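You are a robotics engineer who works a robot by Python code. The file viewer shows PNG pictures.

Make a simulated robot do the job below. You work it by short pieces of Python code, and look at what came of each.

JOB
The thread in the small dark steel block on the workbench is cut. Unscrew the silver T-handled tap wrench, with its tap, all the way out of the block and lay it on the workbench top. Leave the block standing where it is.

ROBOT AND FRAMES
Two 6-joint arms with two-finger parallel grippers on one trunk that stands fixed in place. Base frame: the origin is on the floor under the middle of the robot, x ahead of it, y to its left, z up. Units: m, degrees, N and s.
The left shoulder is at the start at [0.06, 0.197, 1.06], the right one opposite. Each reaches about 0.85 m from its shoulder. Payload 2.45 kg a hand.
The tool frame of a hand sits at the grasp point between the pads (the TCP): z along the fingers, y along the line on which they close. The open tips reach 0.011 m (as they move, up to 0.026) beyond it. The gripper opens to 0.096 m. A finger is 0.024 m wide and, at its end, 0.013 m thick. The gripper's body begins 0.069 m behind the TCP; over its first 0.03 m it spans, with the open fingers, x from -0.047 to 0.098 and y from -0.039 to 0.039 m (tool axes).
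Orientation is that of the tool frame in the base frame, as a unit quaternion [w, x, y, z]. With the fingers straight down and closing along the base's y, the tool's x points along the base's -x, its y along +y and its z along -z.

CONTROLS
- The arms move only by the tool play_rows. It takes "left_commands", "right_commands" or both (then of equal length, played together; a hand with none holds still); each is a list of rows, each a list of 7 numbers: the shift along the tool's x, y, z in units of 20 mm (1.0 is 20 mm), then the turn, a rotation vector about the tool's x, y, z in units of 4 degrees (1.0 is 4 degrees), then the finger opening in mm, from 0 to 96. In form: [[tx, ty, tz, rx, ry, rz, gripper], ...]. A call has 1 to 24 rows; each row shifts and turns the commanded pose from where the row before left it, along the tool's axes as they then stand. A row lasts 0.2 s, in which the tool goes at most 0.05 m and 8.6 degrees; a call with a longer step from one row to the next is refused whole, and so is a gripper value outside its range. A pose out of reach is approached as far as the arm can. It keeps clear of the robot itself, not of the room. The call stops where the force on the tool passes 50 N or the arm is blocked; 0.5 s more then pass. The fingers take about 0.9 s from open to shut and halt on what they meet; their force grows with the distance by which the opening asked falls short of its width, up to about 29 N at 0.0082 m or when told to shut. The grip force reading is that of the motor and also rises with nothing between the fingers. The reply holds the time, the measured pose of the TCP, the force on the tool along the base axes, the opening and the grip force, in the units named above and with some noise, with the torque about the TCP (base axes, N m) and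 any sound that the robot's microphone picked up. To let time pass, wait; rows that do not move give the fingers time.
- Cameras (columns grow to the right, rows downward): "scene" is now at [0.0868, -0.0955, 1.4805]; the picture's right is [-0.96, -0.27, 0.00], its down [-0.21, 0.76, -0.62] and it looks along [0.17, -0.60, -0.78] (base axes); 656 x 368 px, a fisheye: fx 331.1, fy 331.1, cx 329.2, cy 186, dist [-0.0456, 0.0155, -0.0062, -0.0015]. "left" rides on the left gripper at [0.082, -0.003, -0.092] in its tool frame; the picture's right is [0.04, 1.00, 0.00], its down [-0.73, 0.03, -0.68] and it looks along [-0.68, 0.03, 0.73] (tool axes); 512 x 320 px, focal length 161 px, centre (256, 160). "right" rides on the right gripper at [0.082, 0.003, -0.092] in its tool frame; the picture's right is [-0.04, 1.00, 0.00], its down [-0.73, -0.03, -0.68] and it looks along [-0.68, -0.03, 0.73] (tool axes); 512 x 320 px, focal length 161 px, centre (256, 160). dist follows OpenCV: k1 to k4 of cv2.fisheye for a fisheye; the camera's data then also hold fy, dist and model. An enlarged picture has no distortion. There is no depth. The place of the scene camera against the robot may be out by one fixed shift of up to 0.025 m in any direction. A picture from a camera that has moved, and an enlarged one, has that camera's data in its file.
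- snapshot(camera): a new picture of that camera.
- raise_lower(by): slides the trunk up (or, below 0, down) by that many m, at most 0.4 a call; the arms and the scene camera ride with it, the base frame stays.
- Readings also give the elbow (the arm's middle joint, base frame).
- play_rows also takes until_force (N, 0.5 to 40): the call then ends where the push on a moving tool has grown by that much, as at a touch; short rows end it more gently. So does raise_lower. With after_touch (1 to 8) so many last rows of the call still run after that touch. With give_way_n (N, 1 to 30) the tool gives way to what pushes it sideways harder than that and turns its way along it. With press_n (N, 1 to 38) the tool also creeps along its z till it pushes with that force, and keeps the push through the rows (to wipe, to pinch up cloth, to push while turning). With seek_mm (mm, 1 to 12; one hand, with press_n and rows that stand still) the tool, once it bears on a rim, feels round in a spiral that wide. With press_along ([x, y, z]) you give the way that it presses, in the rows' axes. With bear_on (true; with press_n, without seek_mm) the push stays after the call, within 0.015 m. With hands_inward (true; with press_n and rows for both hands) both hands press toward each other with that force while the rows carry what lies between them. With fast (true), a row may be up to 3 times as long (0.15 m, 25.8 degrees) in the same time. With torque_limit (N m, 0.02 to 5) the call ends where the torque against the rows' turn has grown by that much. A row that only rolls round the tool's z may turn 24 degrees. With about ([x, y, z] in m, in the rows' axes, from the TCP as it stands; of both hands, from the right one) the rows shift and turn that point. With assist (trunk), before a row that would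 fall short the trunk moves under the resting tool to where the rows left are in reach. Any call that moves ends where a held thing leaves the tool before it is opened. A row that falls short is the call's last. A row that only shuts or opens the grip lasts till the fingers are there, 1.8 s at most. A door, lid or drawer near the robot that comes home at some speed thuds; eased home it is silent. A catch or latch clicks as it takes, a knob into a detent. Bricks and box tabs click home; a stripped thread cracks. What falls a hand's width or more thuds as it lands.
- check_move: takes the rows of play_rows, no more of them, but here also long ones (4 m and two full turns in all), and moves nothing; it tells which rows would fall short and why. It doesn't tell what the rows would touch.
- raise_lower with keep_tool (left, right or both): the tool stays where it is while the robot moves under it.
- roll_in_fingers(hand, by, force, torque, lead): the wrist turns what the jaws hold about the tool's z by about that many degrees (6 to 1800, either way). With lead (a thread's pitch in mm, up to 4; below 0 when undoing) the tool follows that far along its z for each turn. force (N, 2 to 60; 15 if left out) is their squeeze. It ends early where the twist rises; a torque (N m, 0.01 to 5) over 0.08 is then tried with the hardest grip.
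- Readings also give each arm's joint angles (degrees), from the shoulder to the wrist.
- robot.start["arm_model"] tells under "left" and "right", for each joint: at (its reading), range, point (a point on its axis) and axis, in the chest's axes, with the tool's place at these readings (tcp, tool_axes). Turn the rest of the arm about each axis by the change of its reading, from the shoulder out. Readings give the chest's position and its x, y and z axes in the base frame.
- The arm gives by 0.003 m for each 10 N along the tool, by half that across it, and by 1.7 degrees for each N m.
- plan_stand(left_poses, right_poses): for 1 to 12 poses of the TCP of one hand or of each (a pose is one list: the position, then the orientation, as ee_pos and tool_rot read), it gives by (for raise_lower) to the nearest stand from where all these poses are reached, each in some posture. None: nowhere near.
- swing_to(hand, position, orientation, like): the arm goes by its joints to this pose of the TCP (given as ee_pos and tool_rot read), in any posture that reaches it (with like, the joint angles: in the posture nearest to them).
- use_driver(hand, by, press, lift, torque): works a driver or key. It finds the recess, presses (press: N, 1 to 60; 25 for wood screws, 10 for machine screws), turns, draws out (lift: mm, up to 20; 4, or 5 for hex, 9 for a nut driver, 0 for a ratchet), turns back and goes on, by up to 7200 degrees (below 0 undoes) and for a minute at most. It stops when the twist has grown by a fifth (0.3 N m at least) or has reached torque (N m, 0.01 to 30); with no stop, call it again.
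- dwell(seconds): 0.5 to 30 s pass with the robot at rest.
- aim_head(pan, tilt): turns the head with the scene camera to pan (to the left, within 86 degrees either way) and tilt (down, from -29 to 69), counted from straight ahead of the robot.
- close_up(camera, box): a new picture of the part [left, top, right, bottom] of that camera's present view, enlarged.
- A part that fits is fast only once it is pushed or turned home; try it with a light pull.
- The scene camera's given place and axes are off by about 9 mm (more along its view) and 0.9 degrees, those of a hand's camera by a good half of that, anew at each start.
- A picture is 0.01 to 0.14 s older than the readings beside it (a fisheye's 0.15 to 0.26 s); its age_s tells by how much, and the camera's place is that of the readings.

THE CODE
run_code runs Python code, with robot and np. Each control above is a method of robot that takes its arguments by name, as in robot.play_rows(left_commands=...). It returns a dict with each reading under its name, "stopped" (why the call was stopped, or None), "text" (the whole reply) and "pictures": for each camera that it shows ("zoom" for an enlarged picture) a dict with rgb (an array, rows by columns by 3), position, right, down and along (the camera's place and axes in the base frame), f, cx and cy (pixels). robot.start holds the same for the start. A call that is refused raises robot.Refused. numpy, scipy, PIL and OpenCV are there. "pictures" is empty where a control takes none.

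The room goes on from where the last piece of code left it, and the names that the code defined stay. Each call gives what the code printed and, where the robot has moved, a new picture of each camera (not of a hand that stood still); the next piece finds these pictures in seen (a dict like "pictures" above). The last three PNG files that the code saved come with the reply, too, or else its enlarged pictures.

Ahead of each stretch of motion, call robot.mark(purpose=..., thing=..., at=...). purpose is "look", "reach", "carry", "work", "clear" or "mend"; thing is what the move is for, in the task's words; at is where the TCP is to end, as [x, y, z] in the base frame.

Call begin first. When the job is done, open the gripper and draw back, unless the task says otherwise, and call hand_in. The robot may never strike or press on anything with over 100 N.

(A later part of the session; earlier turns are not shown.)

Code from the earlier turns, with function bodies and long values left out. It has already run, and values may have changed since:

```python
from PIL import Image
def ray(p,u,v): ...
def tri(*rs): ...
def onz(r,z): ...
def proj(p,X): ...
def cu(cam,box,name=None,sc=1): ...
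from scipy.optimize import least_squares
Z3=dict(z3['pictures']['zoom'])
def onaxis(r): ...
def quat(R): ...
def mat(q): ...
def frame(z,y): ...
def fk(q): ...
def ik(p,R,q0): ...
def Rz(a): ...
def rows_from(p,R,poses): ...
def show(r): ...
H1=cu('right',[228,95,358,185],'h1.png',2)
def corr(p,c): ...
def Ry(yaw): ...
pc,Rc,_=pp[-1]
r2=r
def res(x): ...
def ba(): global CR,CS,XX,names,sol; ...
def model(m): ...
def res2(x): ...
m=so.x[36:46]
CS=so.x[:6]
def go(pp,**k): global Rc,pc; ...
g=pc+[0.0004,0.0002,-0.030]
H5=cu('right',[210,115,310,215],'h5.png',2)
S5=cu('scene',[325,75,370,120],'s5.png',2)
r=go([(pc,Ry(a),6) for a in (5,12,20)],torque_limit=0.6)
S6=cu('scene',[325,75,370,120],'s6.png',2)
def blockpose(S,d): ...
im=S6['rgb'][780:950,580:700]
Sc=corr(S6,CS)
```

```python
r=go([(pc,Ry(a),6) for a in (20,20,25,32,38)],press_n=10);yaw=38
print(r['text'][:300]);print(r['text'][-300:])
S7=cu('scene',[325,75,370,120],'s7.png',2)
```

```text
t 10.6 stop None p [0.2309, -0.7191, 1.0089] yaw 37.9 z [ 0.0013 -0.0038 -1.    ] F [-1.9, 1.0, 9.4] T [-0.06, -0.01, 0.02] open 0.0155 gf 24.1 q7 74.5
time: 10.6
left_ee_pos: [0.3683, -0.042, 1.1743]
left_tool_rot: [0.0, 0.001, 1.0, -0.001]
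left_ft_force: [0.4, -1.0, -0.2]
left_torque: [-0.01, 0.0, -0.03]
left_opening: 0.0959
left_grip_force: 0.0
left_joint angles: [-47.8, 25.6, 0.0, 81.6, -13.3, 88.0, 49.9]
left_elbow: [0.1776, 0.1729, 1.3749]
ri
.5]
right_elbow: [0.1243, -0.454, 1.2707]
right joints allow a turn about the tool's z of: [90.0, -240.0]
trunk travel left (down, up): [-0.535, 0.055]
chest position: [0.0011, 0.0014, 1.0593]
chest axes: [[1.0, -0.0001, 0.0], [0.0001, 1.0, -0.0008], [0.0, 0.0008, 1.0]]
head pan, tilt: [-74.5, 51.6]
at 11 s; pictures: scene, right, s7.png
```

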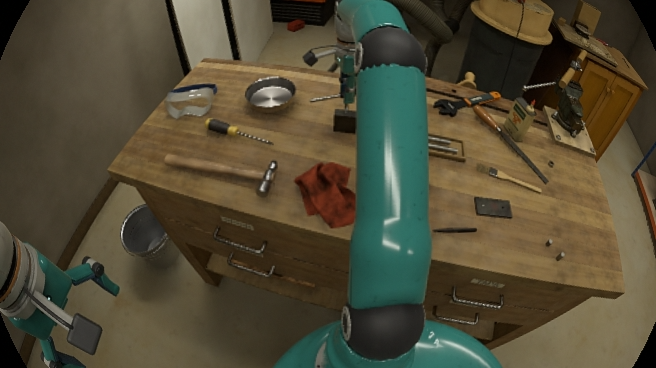

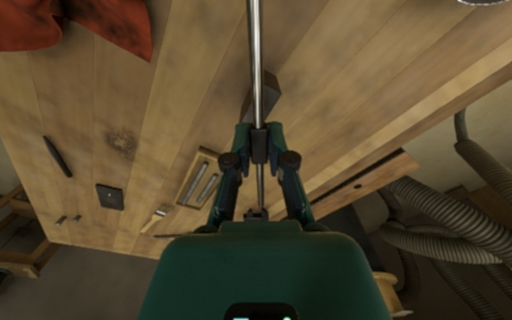

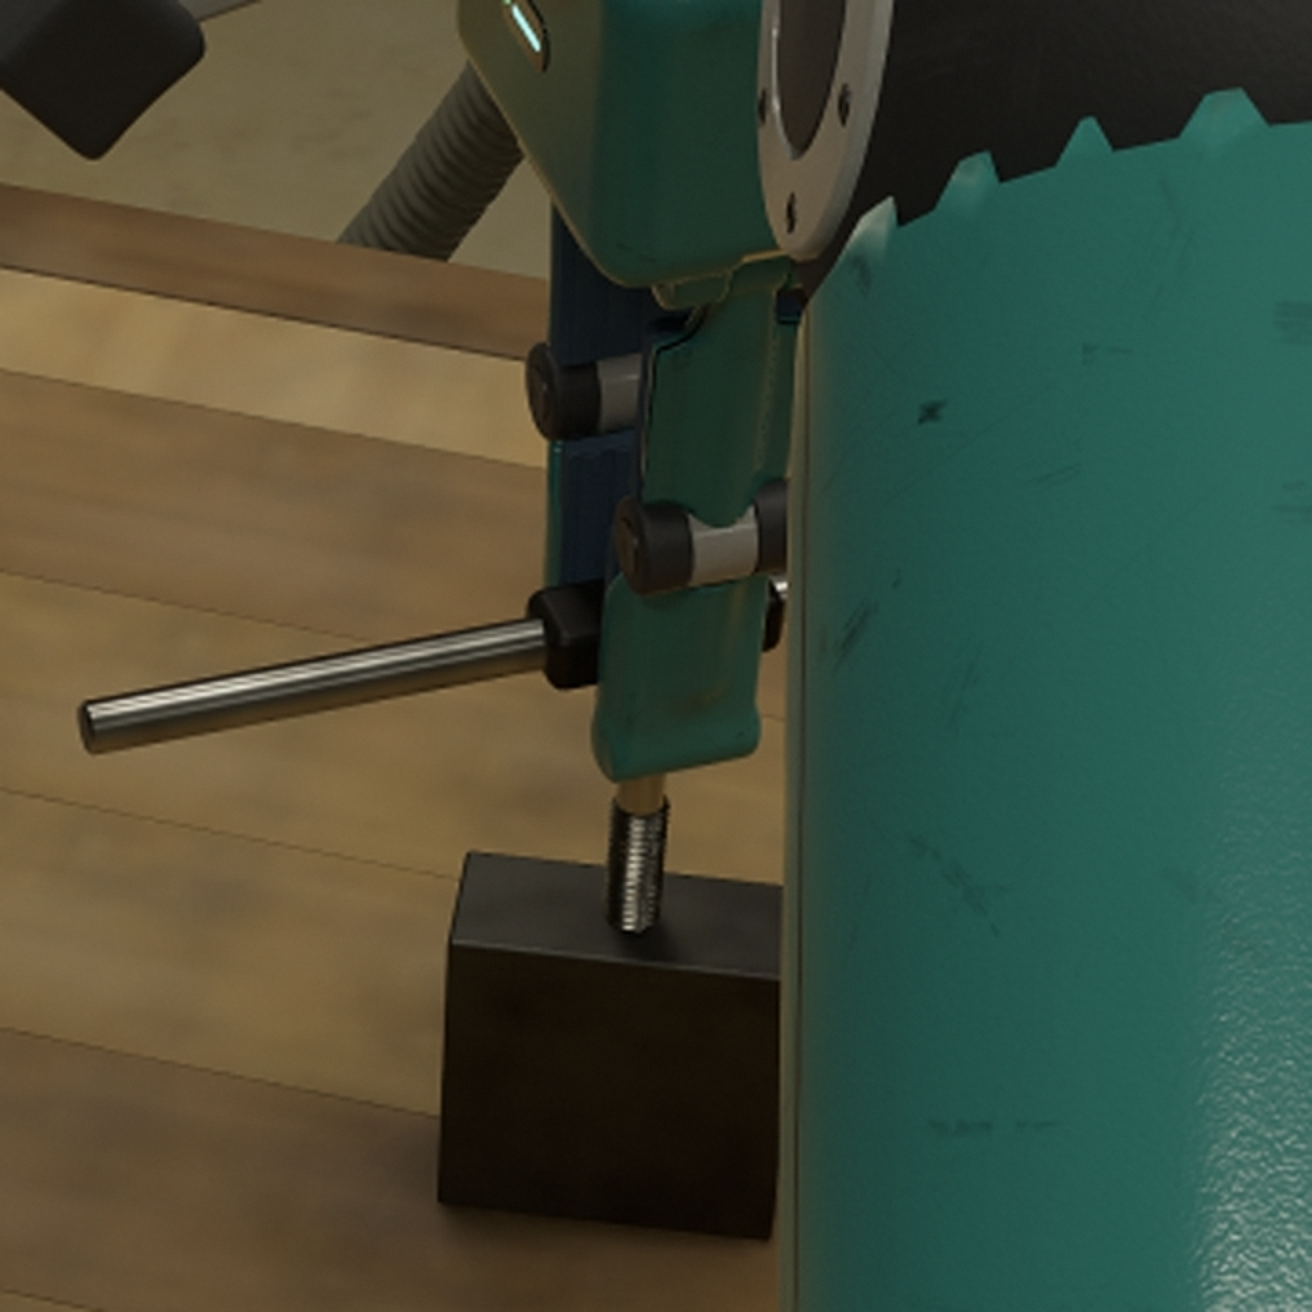

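```python
from scipy.ndimage import map_coordinates, gaussian_filter
bp=np.array([0.2312,-0.7195,6.4])
def track(S,x0):
    Sc=corr(S,CS);I=gaussian_filter(S['rgb'][...,0].astype(float)-0.6*S['rgb'][...,2],1.5)
    def edges(x):
        mm=m.copy();mm[0],mm[1],mm[6]=x;D={k:proj(Sc,v) for k,v in model(mm).items()};P=[];Nn=[]
        for a,b,t0,t1 in(('bn-','bn+',.1,.95),('bn+','tn+',.05,.95),('tn+','tf+',.1,.9),('tf+','tf-',.03,.3),('tf+','tf-',.7,.82)):
            d=D[b]-D[a];n=np.array([d[1],-d[0]])/np.linalg.norm(d)
            for t in np.linspace(t0,t1,8): P.append(D[a]+t*d);Nn.append(n)
        return np.array(P),np.array(Nn)
    x=np.array(x0)
    for W in (35,12,6):
        P,Nn=edges(x);ts=np.arange(-W,W+.1,.5);Q=[]
        for p,n in zip(P,Nn):
            v=map_coordinates(I,[p[1]+ts*n[1],p[0]+ts*n[0]],order=1);Q.append(p+n*ts[np.argmax(np.gradient(v))])
        Q=np.array(Q)
        def f(x):
            P,Nn=edges(x);return((Q-P)*Nn).sum(1)
        o=least_squares(f,x,x_scale=[.001,.001,1],loss='soft_l1');x=o.x
    return x,float(np.median(abs(o.fun)))
print(track(S5,bp),track(S6,bp),track(S7,bp))
def look(name='s.png'):
    global bp
    S=cu('scene',[325,75,370,120],None,2);bp,e=track(S,bp);print('block',bp,'err %.1f'%e)
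    if name: Image.fromarray(S['rgb'][350:1300,200:900]).save(name)
    return S
r=go([(pc,Ry(a),6) for a in (38,46,62,80,98,110)],press_n=10);yaw=110
S8=look()
```

```text
(array([ 0.2308, -0.7203, -0.9462]), 0.6151889449435037) (array([ 0.2316, -0.7198,  6.1373]), 0.5248005667028516) (array([ 0.232 , -0.7196,  6.6993]), 0.5423043984874403)
t 12.4 stop None p [0.2312, -0.7199, 1.0082] yaw 109.6 z [ 0.0016 -0.0012 -1.    ] F [-3.2, 2.2, 11.7] T [0.0, 0.09, 0.01] open 0.0155 gf 23.7 q7 2.5
block [ 0.232  -0.7202  7.3403] err 0.6
at 12 s; pictures: scene, right, s.png
```

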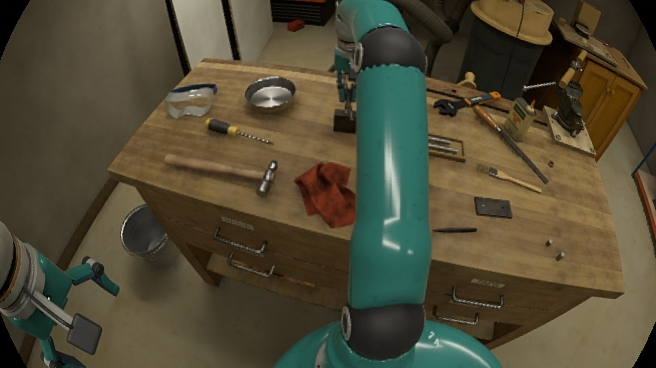

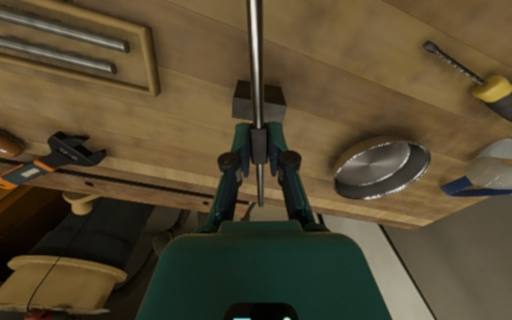

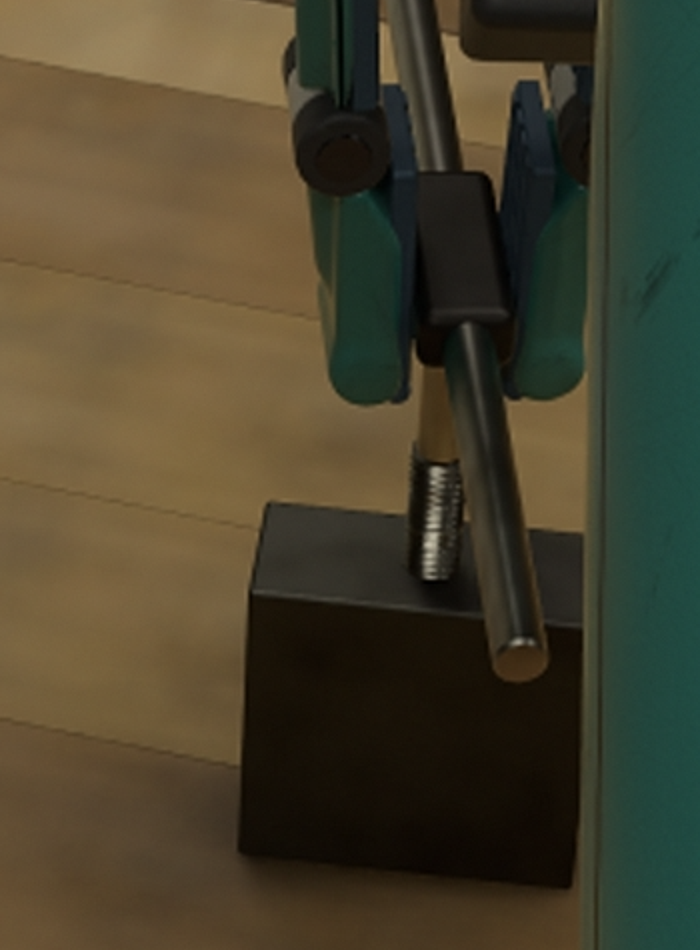

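```python
pn=pc+[-0.0005,0.0003,0]
r=go([(pn,Ry(a),6) for a in (110,118,136,156,176,196,216,236,254,265)],press_n=12);yaw=265
print(r['text'][-420:])
S9=look()
```

```text
t 14.9 stop None p [0.2314, -0.7204, 1.0087] yaw -95.4 z [ 0.004  -0.0044 -1.    ] F [-0.3, -1.8, 12.7] T [0.02, 0.04, -0.04] open 0.0155 gf 23.7 q7 -152.6
 [0.02, 0.04, -0.04]
right_opening: 0.0155
right_grip_force: 23.7
right_joint angles: [68.5, 26.8, 0.0, 58.7, -7.3, 75.5, -152.6]
right_elbow: [0.1272, -0.4555, 1.2671]
right joints allow a turn about the tool's z of: [320.0, -20.0]
trunk travel left (down, up): [-0.535, 0.055]
chest position: [0.0011, 0.0015, 1.0593]
chest axes: [[1.0, 0.0, 0.0], [0.0, 1.0, -0.0008], [0.0, 0.0008, 1.0]]
head pan, tilt: [-74.5, 51.6]
block [ 0.2323 -0.72    8.2124] err 1.1
at 15 s; pictures: scene, right, s.png
```

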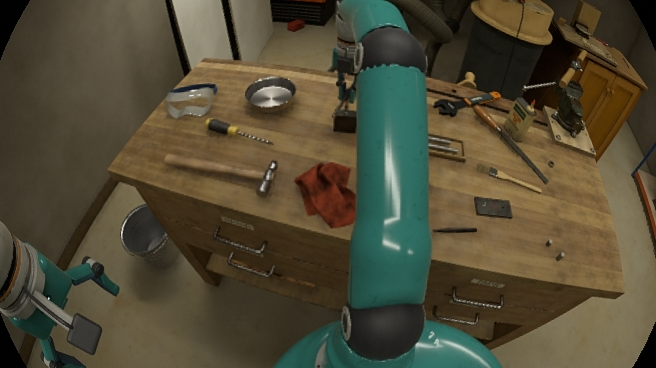

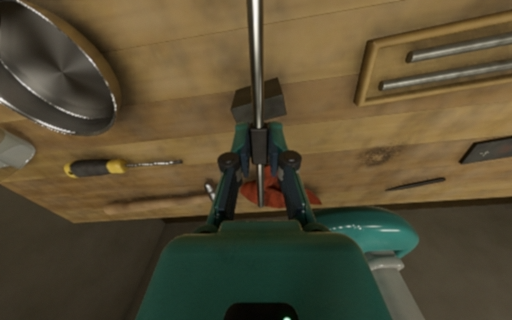

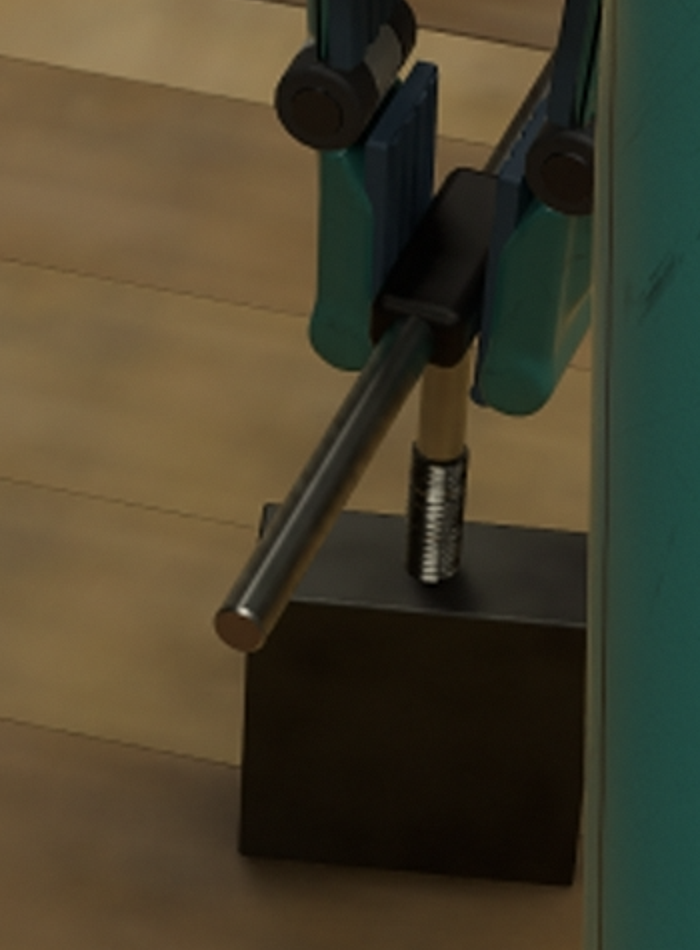

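```python
up=np.array([0,0,1.])
r=go([(pc+up*0.002,Rc,6),(pc+up*0.004,Rc,6),(pc+up*0.004,Rc,6),(pc+up*0.004,Rc,6)])
S10=look()
```

```text
t 15.8 stop None p [0.2317, -0.721, 1.0098] yaw -95.2 z [ 0.0042 -0.0016 -1.    ] F [-0.2, -1.9, 5.7] T [-0.07, -0.06, -0.02] open 0.0155 gf 24.2 q7 -152.8
block [ 0.2323 -0.7201  8.0839] err 1.1
at 16 s; pictures: scene, s.png
```

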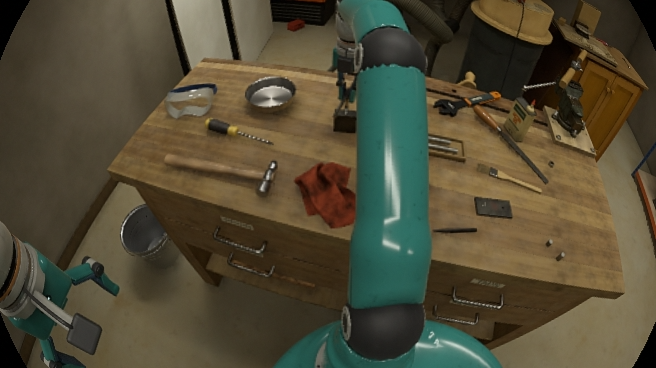

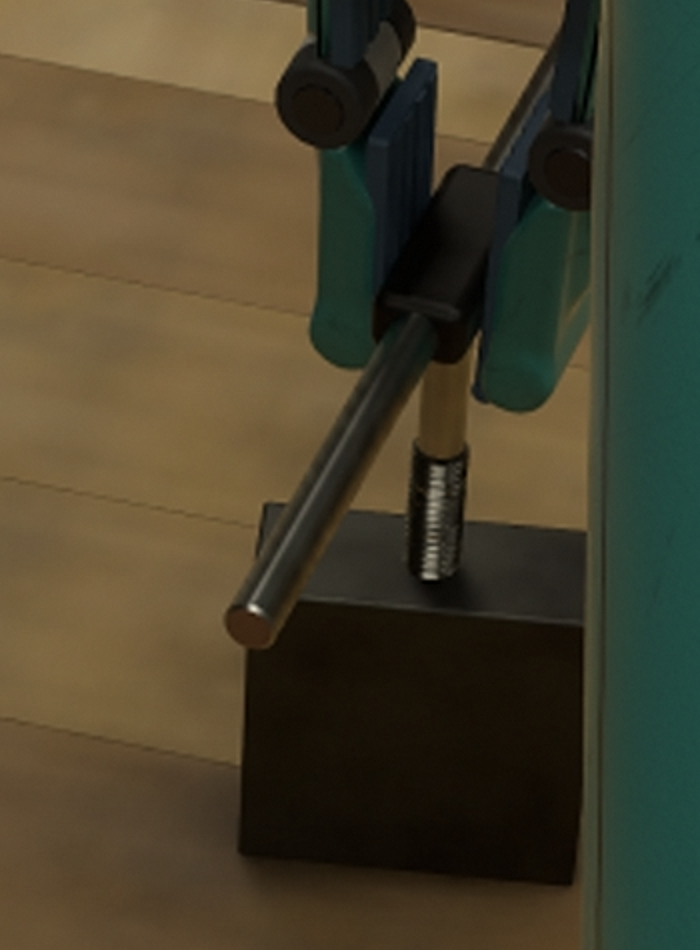

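```python
r=go([(pc+up*0.003,Rc,6),(pc+up*0.005,Rc,6),(pc+up*0.005,Rc,6),(pc+up*0.005,Rc,6)])
S11=look()
```

```text
t 16.7 stop None p [0.2321, -0.7202, 1.0092] yaw -95.2 z [ 0.0044  0.004  -1.    ] F [1.0, -0.9, -4.5] T [-0.03, -0.13, 0.03] open 0.0155 gf 24.4 q7 -152.8
block [ 0.2331 -0.7187  5.9672] err 1.1
at 17 s; pictures: scene, s.png
```

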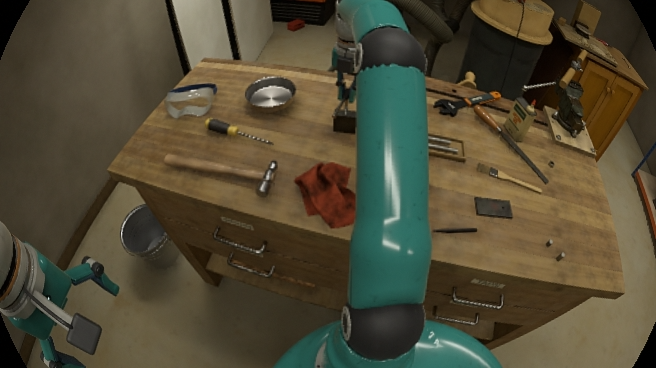

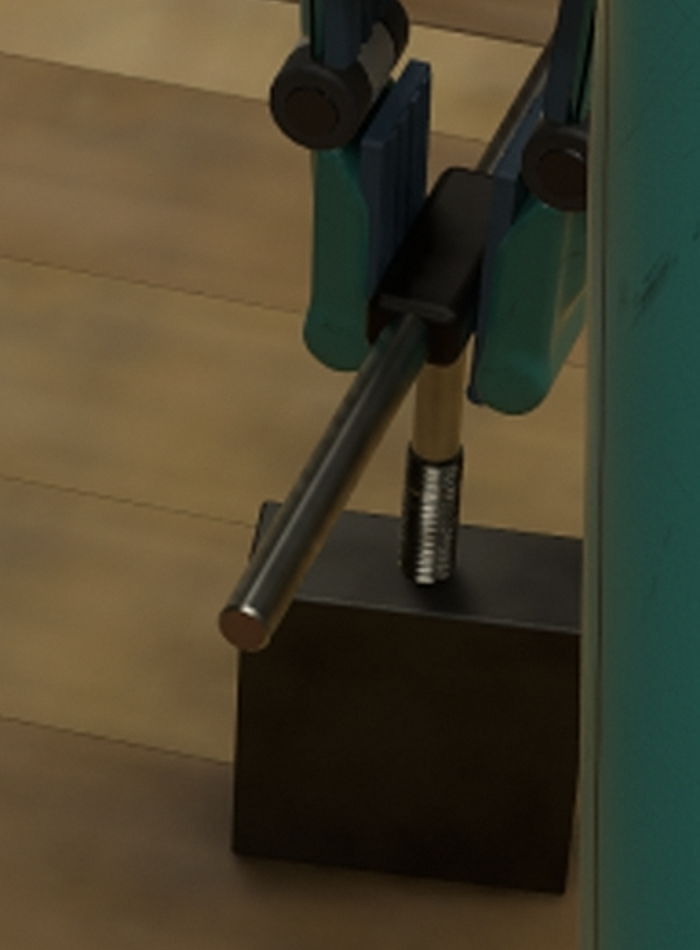

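```python
pc=np.array([pc[0],pc[1],1.0115])
def rewind(dz=-0.0024,dxy=(0,0),close=False):
    b=pc.copy();h=b+up*0.027;g=b+up*dz+np.r_[dxy,0]
    robot.mark(purpose='reach',thing='tap wrench',at=[float(v) for v in g])
    pp=[(b,Rc,34),(b+up*0.012,Rc,34),(h,Rc,34)]
    pp+=[(h,Ry(265-a),34) for a in (10,33.5,57,80.5,104,127.5,151,172,180)]
    pp+=[(g+up*0.012,Ry(85),34),(g,Ry(85),28)]
    if close: pp+=[(g,Ry(85),22),(g,Ry(85),6)]
    return go(pp)
r=rewind()
S12=look()
H12=cu('right',[200,75,320,215],'h.png',2)
```

```text
t 22.2 stop None p [0.2316, -0.7188, 1.0087] yaw 84.8 z [-0.0001 -0.0028 -1.    ] F [0.1, -0.4, 0.5] T [-0.03, 0.01, 0.0] open 0.028 gf 0.1 q7 27.5
block [ 0.2331 -0.7184  5.3719] err 1.0
at 22 s; pictures: scene, right, s.png, h.png
```

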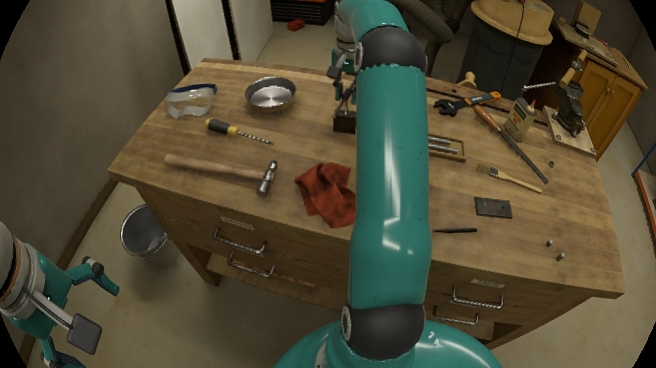

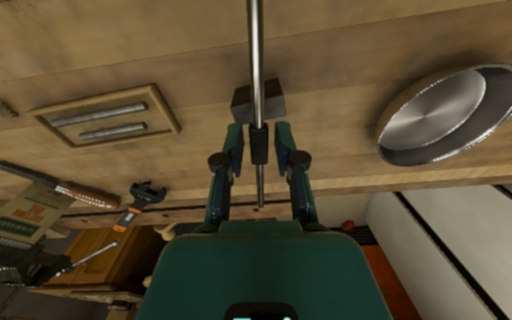

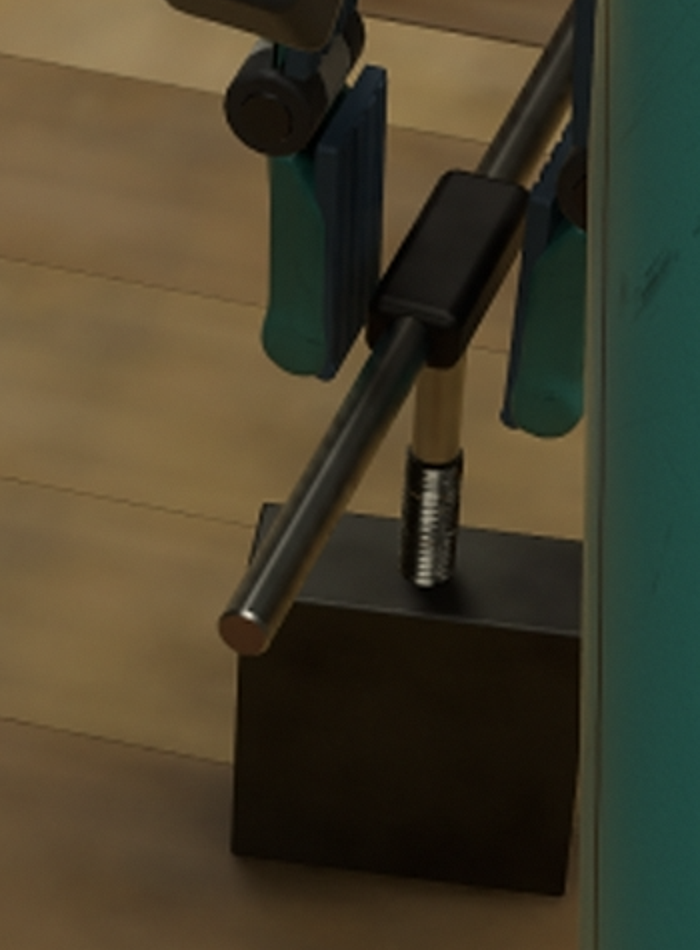

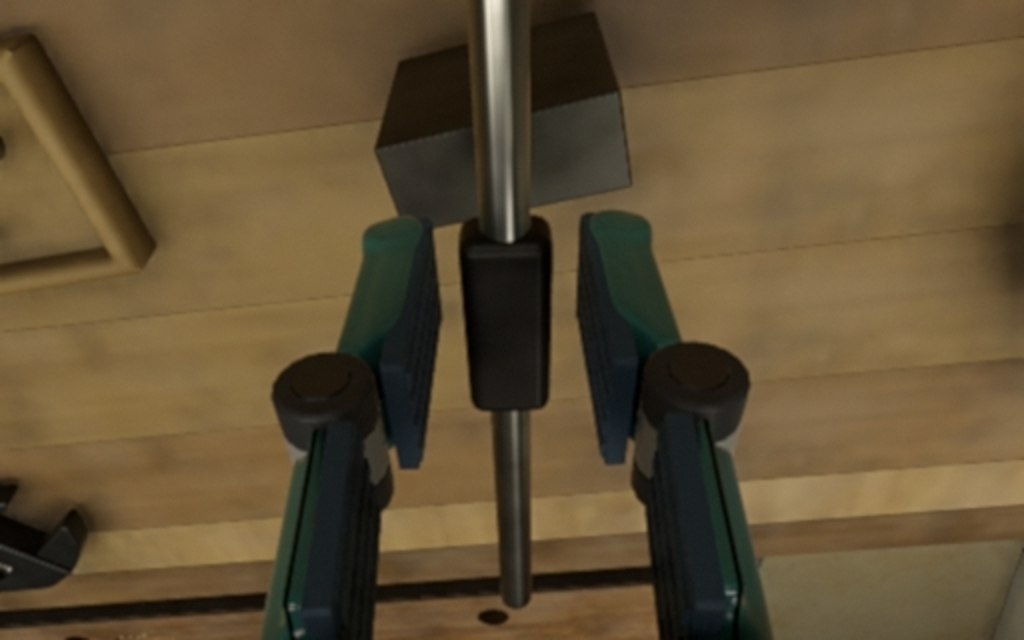

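```python
total=265
def stroke():
    global total
    robot.mark(purpose='work',thing='tap wrench',at=[float(v) for v in pc+up*0.00075])
    r=go([(pc,Ry(85+a),6) for a in (0,0,8,26,48,70,92,114,136,156,172,180)],press_n=12)
    total+=180
    if 'sound' in r['text'] or 'heard' in r['text']: print(r['text'])
    return r
def pull(r):
    global pc
    b=pc.copy();d=float(np.clip((r['right_ft_force'][2]+4.0)/1900,0.007,0.0095))
    r=go([(b+up*d*0.6,Rc,6),(b+up*d,Rc,6),(b+up*d,Rc,6),(b+up*d,Rc,6)])
    pc=b+up*(0.00075+0.0022)
    return r
r=go([(pc,Rc,21),(pc,Rc,6)])
r=stroke();look(None)
r=pull(r);S13=look()
```

```text
t 23.1 stop None p [0.2321, -0.7189, 1.0084] yaw 84.8 z [-0.003  -0.0027 -1.    ] F [-0.4, -0.3, 0.1] T [-0.02, -0.01, 0.02] open 0.0153 gf 25.9 q7 27.7
t 26.1 stop None p [0.2318, -0.7176, 1.0088] yaw -95.1 z [ 0.004  -0.0044 -1.    ] F [0.9, 0.3, 12.5] T [0.15, 0.07, -0.01] open 0.0153 gf 26.5 q7 -152.7
block [ 0.2346 -0.7179  7.6909] err 3.1
t 27.2 stop None p [0.2314, -0.7178, 1.0088] yaw -94.9 z [ 0.0027 -0.0029 -1.    ] F [1.7, 0.1, -4.2] T [-0.02, -0.08, 0.0] open 0.0153 gf 26.2 q7 -152.7
block [ 0.2328 -0.7184  6.2453] err 1.0
at 27 s; pictures: scene, right, s.png
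```

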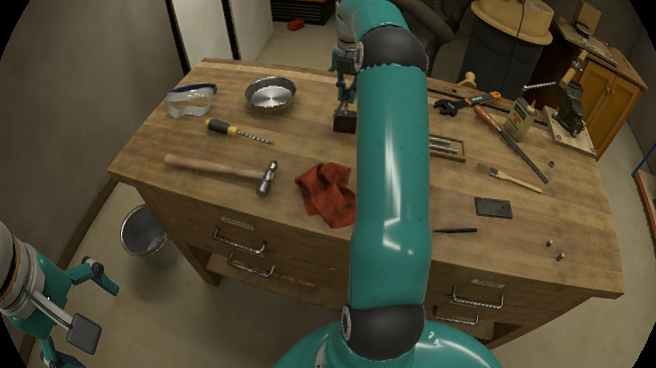

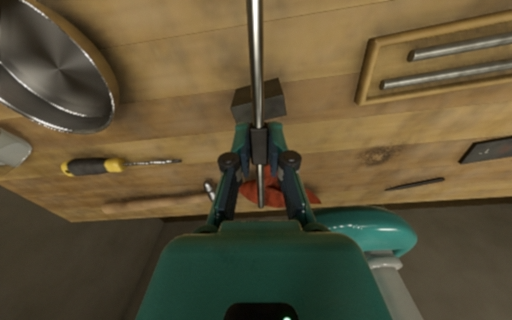

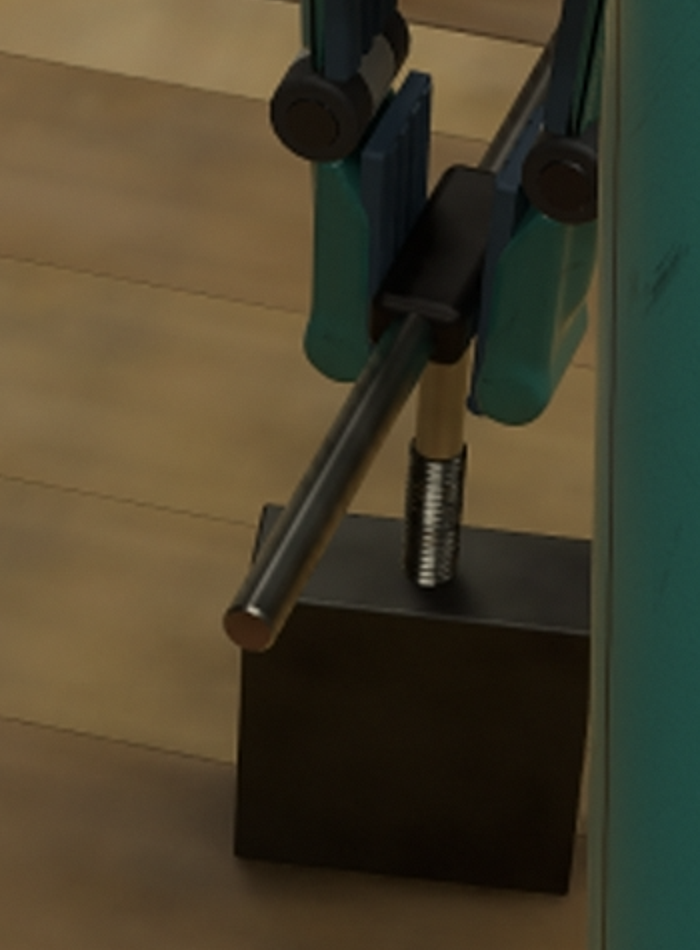

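```python
def cycle(r):
    p=np.array(r['right_ee_pos'])
    dxy=np.clip(0.7*(bp[:2]+[-0.0010,-0.0006]-p[:2]),-0.002,0.002)
    dz=-0.0018+np.clip(0.7*(1.0088+total/360*0.0015-p[2]),-0.002,0.002)
    r=rewind(dz,dxy,True)
    assert r['stopped'] is None and 0.013<r['right_opening']<0.018 and np.linalg.norm(r['right_ft_force'])<8
    a=stroke();assert a['stopped'] is None
    r=pull(a);S=look()
    held=r['right_ft_force'][2]<-3.0
    print('total',total,'held',held,'rise',r['right_ee_pos'][2]-a['right_ee_pos'][2],[k for k in a if k not in r2])
    return r,held,S
hist=[S11,S13]
for i in range(2):
    r,held,S=cycle(r);hist.append(S)
    if not held or abs(bp[2])>15: break
Image.fromarray(np.hstack([h['rgb'][700:1000,540:740] for h in hist[-6:]])).save('hist.png')
```

```text
t 32.0 stop None p [0.2307, -0.7191, 1.011] yaw 84.9 z [-0.0043 -0.0012 -1.    ] F [-0.7, 1.1, -0.6] T [-0.02, 0.07, 0.0] open 0.0153 gf 27.5 q7 27.5
t 35.0 stop None p [0.2308, -0.718, 1.0122] yaw -95.1 z [ 0.  0. -1.] F [-0.9, 2.9, 11.9] T [0.07, 0.1, 0.0] open 0.0153 gf 26.9 q7 -152.7
t 35.8 stop None p [0.2313, -0.7183, 1.0124] yaw -94.9 z [ 0.0001  0.0028 -1.    ] F [-0.8, 0.6, -2.7] T [0.07, 0.03, -0.01] open 0.0153 gf 26.6 q7 -152.8
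block [ 0.2327 -0.7189  7.7683] err 1.7
total 625 held False rise 0.00019999999999997797 []
at 36 s; pictures: scene, right, s.png, hist.png
```

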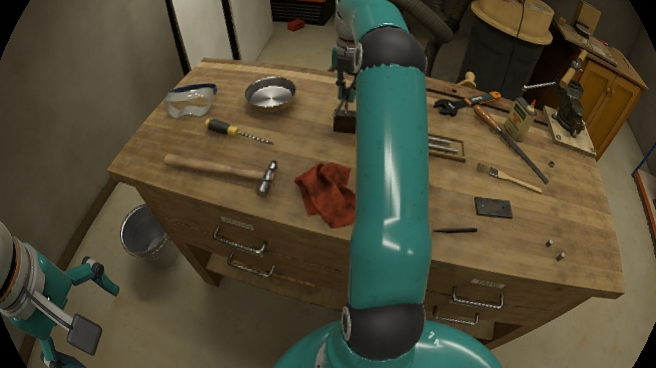

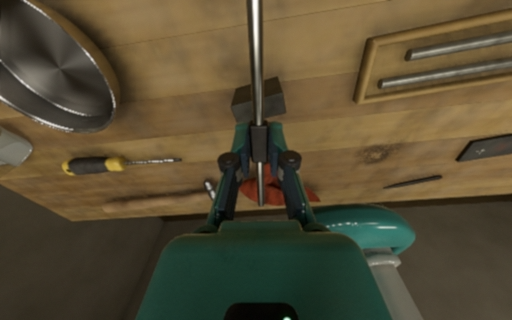

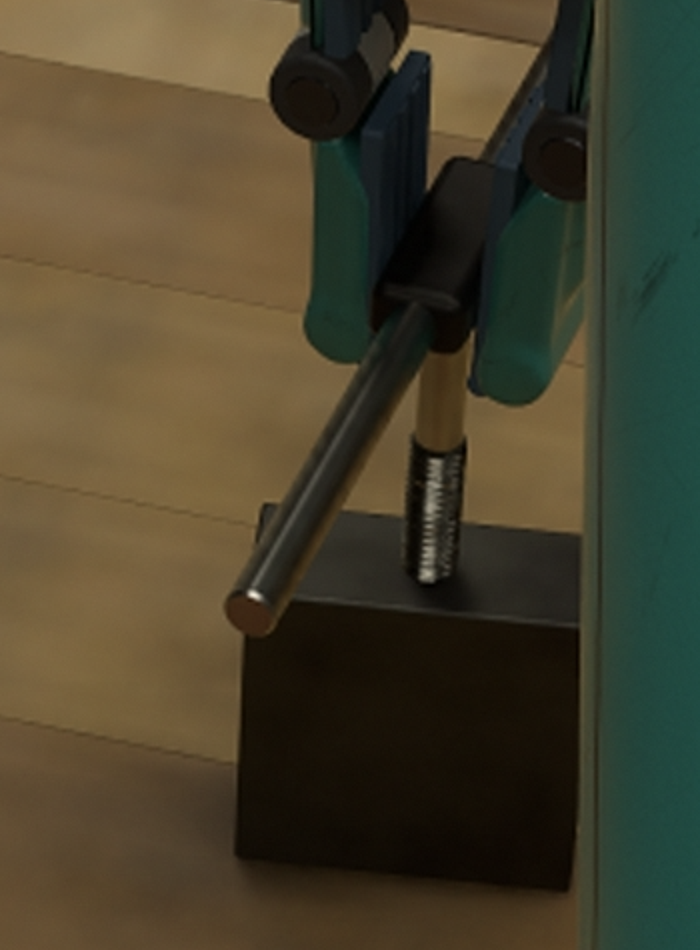

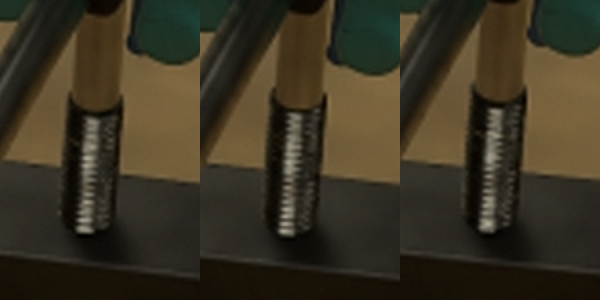

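```python
b=pc.copy()
r=go([(b+up*0.0011,Rc,6)]*3);pc=b
held=r['right_ft_force'][2]<-3.4
def pull(r):
    global pc
    b=pc.copy();d=float(np.clip((r['right_ft_force'][2]+4.6)/1830,0.008,0.0098))
    r=go([(b+up*d*0.6,Rc,6),(b+up*d,Rc,6),(b+up*d,Rc,6),(b+up*d,Rc,6)])
    pc=b+up*(0.00075+0.0022)
    return r
look(None)
def run(n):
    global r,held
    for i in range(n):
        if not held or abs(bp[2])>15: break
        r,held,S=cycle(r);hist.append(S)
    Image.fromarray(np.hstack([h['rgb'][700:1000,540:740] for h in hist[-6:]])).save('hist.png')
run(2)
```

```text
t 36.5 stop None p [0.2322, -0.7197, 1.0109] yaw -94.9 z [ 0.0002  0.0057 -1.    ] F [-0.4, 1.1, -4.2] T [0.05, 0.01, -0.01] open 0.0153 gf 26.6 q7 -152.8
block [ 0.2333 -0.72    9.1605] err 1.7
t 41.5 stop None p [0.2324, -0.7207, 1.0141] yaw 84.8 z [ 0.0015  0.0013 -1.    ] F [-1.7, 1.0, 1.3] T [0.01, 0.0, 0.05] open 0.0153 gf 27.0 q7 27.4
t 44.5 stop None p [0.2322, -0.7193, 1.0147] yaw -95.4 z [ 0.0016  0.0042 -1.    ] F [-1.1, 3.0, 13.4] T [0.19, 0.04, -0.01] open 0.0153 gf 26.5 q7 -152.5
t 45.8 stop None p [0.2331, -0.722, 1.015] yaw -95.4 z [ 0.0016  0.0042 -1.    ] F [1.0, -0.8, -8.3] T [-0.01, -0.01, 0.01] open 0.0153 gf 26.8 q7 -152.6
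block [ 0.2332 -0.7233 10.1124] err 1.4
total 805 held True rise 0.00029999999999996696 []
t 51.0 stop None p [0.2326, -0.7226, 1.0141] yaw 84.9 z [-0.0042  0.0016 -1.    ] F [0.8, 0.4, 0.4] T [-0.02, 0.02, 0.01] open 0.0153 gf 26.4 q7 27.3
t 54.0 stop None p [0.2326, -0.7226, 1.0146] yaw -95.2 z [ 0.004  -0.0044 -1.    ] F [0.8, -1.2, 12.6] T [0.08, 0.01, 0.04] open 0.0153 gf 25.8 q7 -152.8
t 54.8 stop None p [0.233, -0.7228, 1.0138] yaw -95.1 z [-0.0012  0.0043 -1.    ] F [0.4, -0.7, -6.6] T [-0.01, 0.01, -0.01] open 0.0153 gf 25.7 q7 -152.9
block [ 0.2338 -0.7223 10.3098] err 1.1
total 985 held True rise -0.0007999999999999119 []
at 55 s; pictures: scene, right, s.png, hist.png
```

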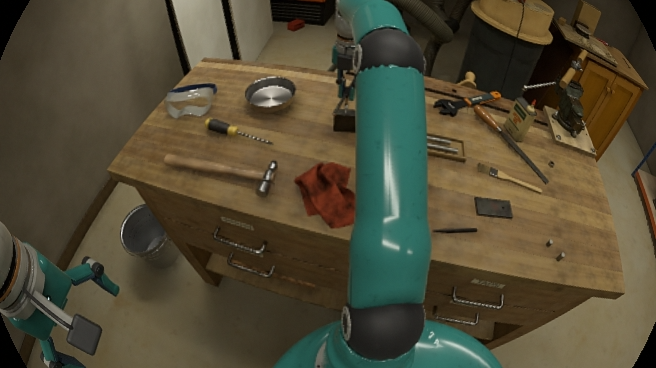

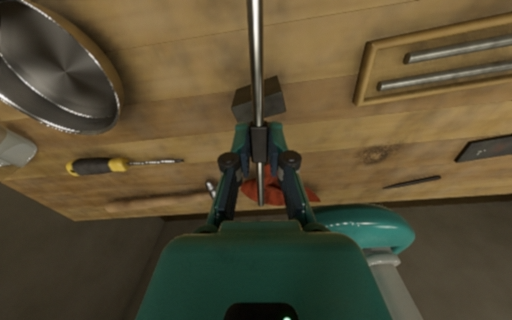

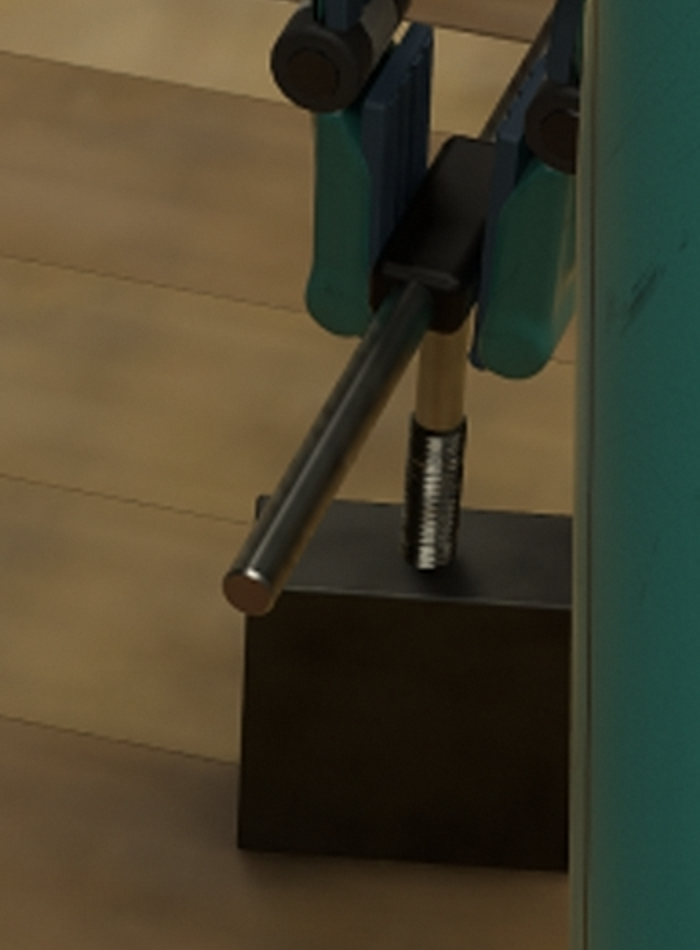

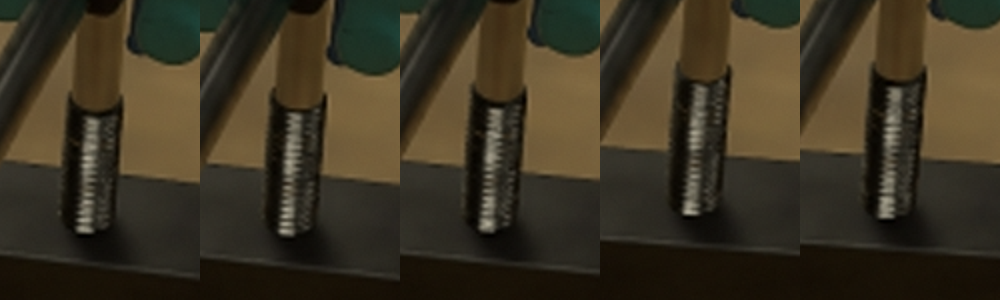

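```python
robot.mark(purpose='mend',thing='steel block',at=r['right_ee_pos'])
b=pc.copy()
r=go([(b,Ry(260),6),(b,Ry(254),6),(b,Ry(254),6)]);yaw=254
S=look()
```

```text
t 55.6 stop None p [0.232, -0.7209, 1.0136] yaw -106.2 z [ 0.0016  0.0012 -1.    ] F [0.3, 0.5, -6.6] T [-0.03, -0.04, 0.0] open 0.0153 gf 25.8 q7 -141.8
block [ 0.2336 -0.7216  7.9759] err 0.9
at 56 s; pictures: scene, right, s.png
```

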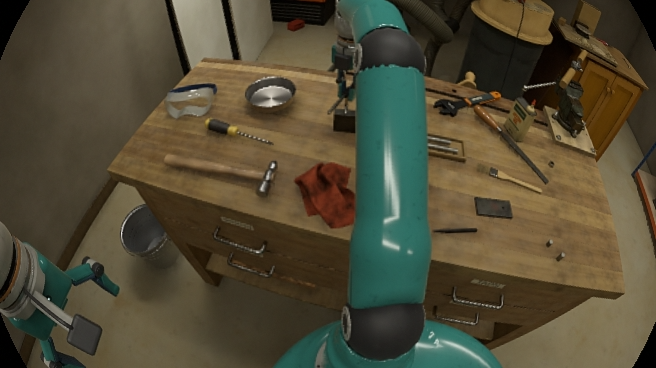

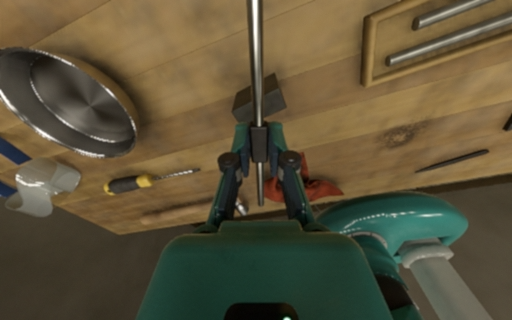

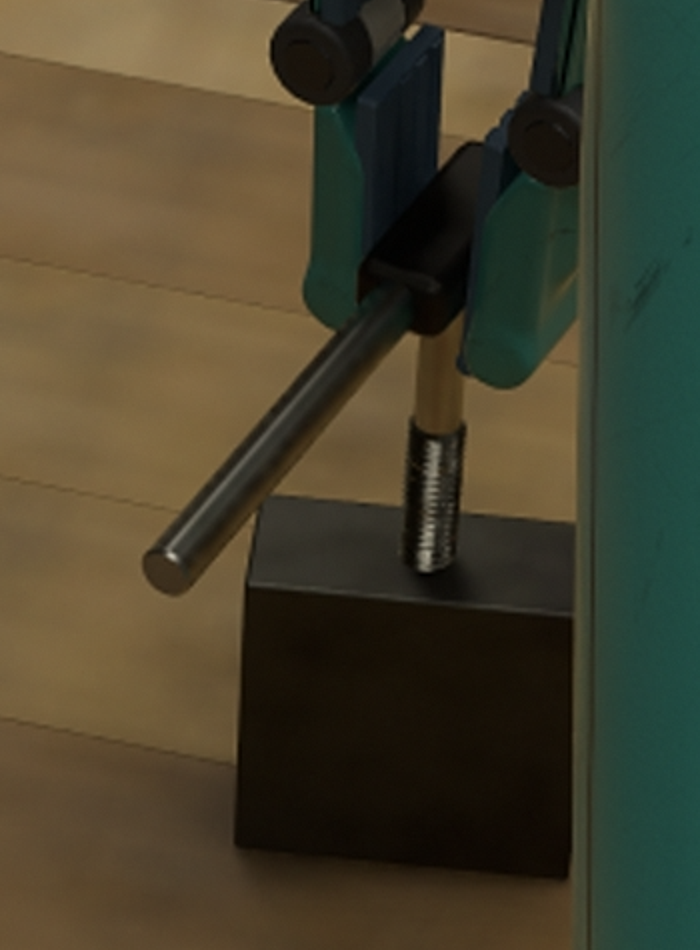

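```python
Y0=74;total-=9
def rewind(dz=-0.0024,dxy=(0,0),close=False):
    b=pc.copy();h=b+up*0.027;g=b+up*dz+np.r_[dxy,0]
    robot.mark(purpose='reach',thing='tap wrench',at=[float(v) for v in g])
    pp=[(b,Rc,34),(b+up*0.012,Rc,34),(h,Rc,34)]
    pp+=[(h,Ry(Y0+180-a),34) for a in (10,33.5,57,80.5,104,127.5,151,172,180)]
    pp+=[(g+up*0.012,Ry(Y0),34),(g,Ry(Y0),28)]
    if close: pp+=[(g,Ry(Y0),21),(g,Ry(Y0),6)]
    return go(pp)
def stroke():
    global total
    robot.mark(purpose='work',thing='tap wrench',at=[float(v) for v in pc+up*0.00075])
    r=go([(pc,Ry(Y0+a),6) for a in (0,0,8,26,48,70,92,114,136,156,172,180)],press_n=12)
    total+=180
    ex=[l for l in r['text'].split('\n') if not l.startswith(('left_','right_','time','trunk','chest','head','right joints'))]
    if ex: print(ex)
    return r
def pull(a):
    global pc
    b=pc.copy();d=0.0087
    r=go([(b+up*d*0.6,Rc,6),(b+up*d,Rc,6),(b+up*d,Rc,6),(b+up*d,Rc,6)])
    pc=np.array(r['right_ee_pos'])+up*0.002
    return r
pc=np.array(r['right_ee_pos'])+up*0.002
run(2)
```

```text
t 60.9 stop None p [0.2315, -0.7226, 1.0141] yaw 73.6 z [-0.0044 -0.0008 -1.    ] F [-1.3, -0.2, 0.5] T [-0.05, 0.04, 0.0] open 0.0153 gf 26.8 q7 38.5
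t 63.8 stop None p [0.2323, -0.7194, 1.0146] yaw -106.3 z [ 0.0044  0.0008 -1.    ] F [-2.3, 3.9, 11.1] T [0.22, 0.07, 0.02] open 0.0153 gf 26.7 q7 -141.6
t 64.6 stop None p [0.2325, -0.7197, 1.0147] yaw -106.3 z [ 0.0016  0.0012 -1.    ] F [-1.7, 1.1, -4.3] T [0.05, 0.03, 0.04] open 0.0153 gf 26.4 q7 -141.6
block [ 0.2332 -0.722   9.1517] err 0.5
total 1156 held True rise 9.999999999998899e-05 []
t 70.0 stop None p [0.2319, -0.7236, 1.0137] yaw 73.6 z [ 0.0044  0.0008 -1.    ] F [-0.3, -0.1, -0.8] T [0.09, -0.06, -0.01] open 0.0153 gf 26.0 q7 38.2
t 73.0 stop None p [0.2321, -0.7225, 1.0145] yaw -106.1 z [ 0.0044  0.0008 -1.    ] F [1.2, 4.2, 11.8] T [0.23, 0.05, 0.02] open 0.0153 gf 25.6 q7 -142.1
t 73.8 stop None p [0.2312, -0.7239, 1.014] yaw -106.0 z [ 0.0048  0.0036 -1.    ] F [-1.3, 0.4, -6.8] T [0.07, -0.06, 0.04] open 0.0153 gf 26.3 q7 -142.3
block [ 0.2321 -0.7243 10.5777] err 0.9
total 1336 held True rise -0.0004999999999999449 []
at 74 s; pictures: scene, s.png, hist.png
```

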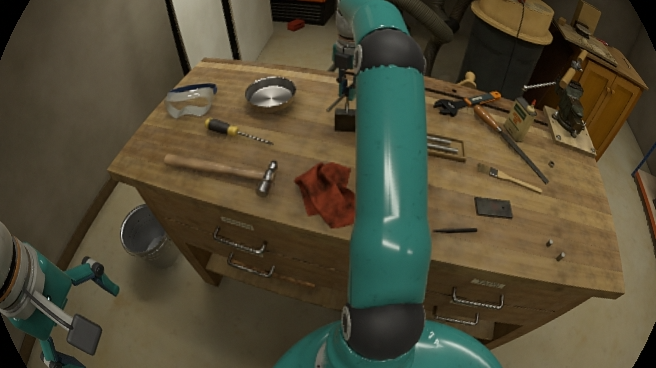

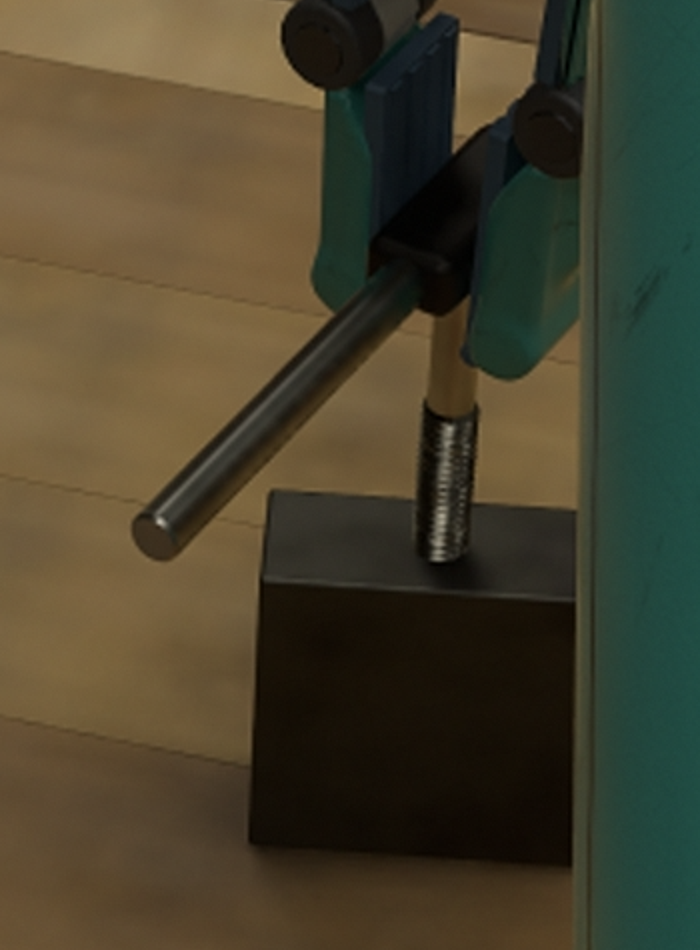

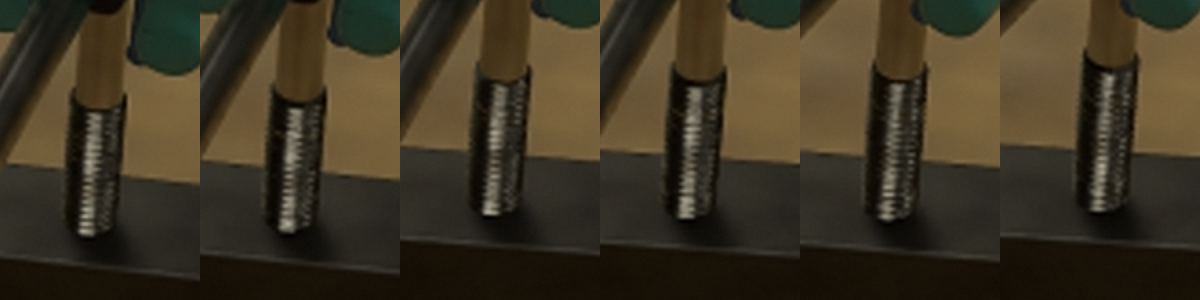

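```python
off=np.array([-0.0010,0.0005])
def cycle(r):
    p=np.array(r['right_ee_pos'])
    dxy=np.clip(0.7*(bp[:2]+off-p[:2]),-0.002,0.002)+[0,0.0007]
    dz=-0.0016+np.clip(0.7*(1.0088+total/360*0.0015-p[2]),-0.002,0.002)
    r=rewind(dz,dxy,True)
    assert r['stopped'] is None and 0.013<r['right_opening']<0.018 and np.linalg.norm(r['right_ft_force'])<8
    a=stroke();assert a['stopped'] is None
    r=pull(a);S=look()
    held=r['right_ft_force'][2]<-3.0
    print('total',total,'held',held,'rise %.4f'%(r['right_ee_pos'][2]-a['right_ee_pos'][2]))
    return r,held,S
run(2)
```

```text
t 78.8 stop None p [0.2321, -0.7205, 1.016] yaw 73.6 z [-0.0024  0.0032 -1.    ] F [0.6, 0.3, 0.7] T [0.0, 0.0, 0.02] open 0.0153 gf 26.1 q7 38.4
t 81.7 stop None p [0.2311, -0.7218, 1.0162] yaw -106.6 z [-0.0004 -0.0028 -1.    ] F [0.3, 0.8, 9.8] T [-0.15, 0.02, -0.18] open 0.0153 gf 26.6 q7 -141.3
t 82.7 stop None p [0.2305, -0.7195, 1.0179] yaw -106.1 z [-0.0016 -0.0012 -1.    ] F [0.2, -0.3, -1.0] T [-0.01, -0.01, -0.03] open 0.0153 gf 26.6 q7 -141.6
block [ 0.2344 -0.7295 16.2351] err 2.9
total 1516 held False rise 0.0017
at 83 s; pictures: scene, right, s.png, hist.png
```

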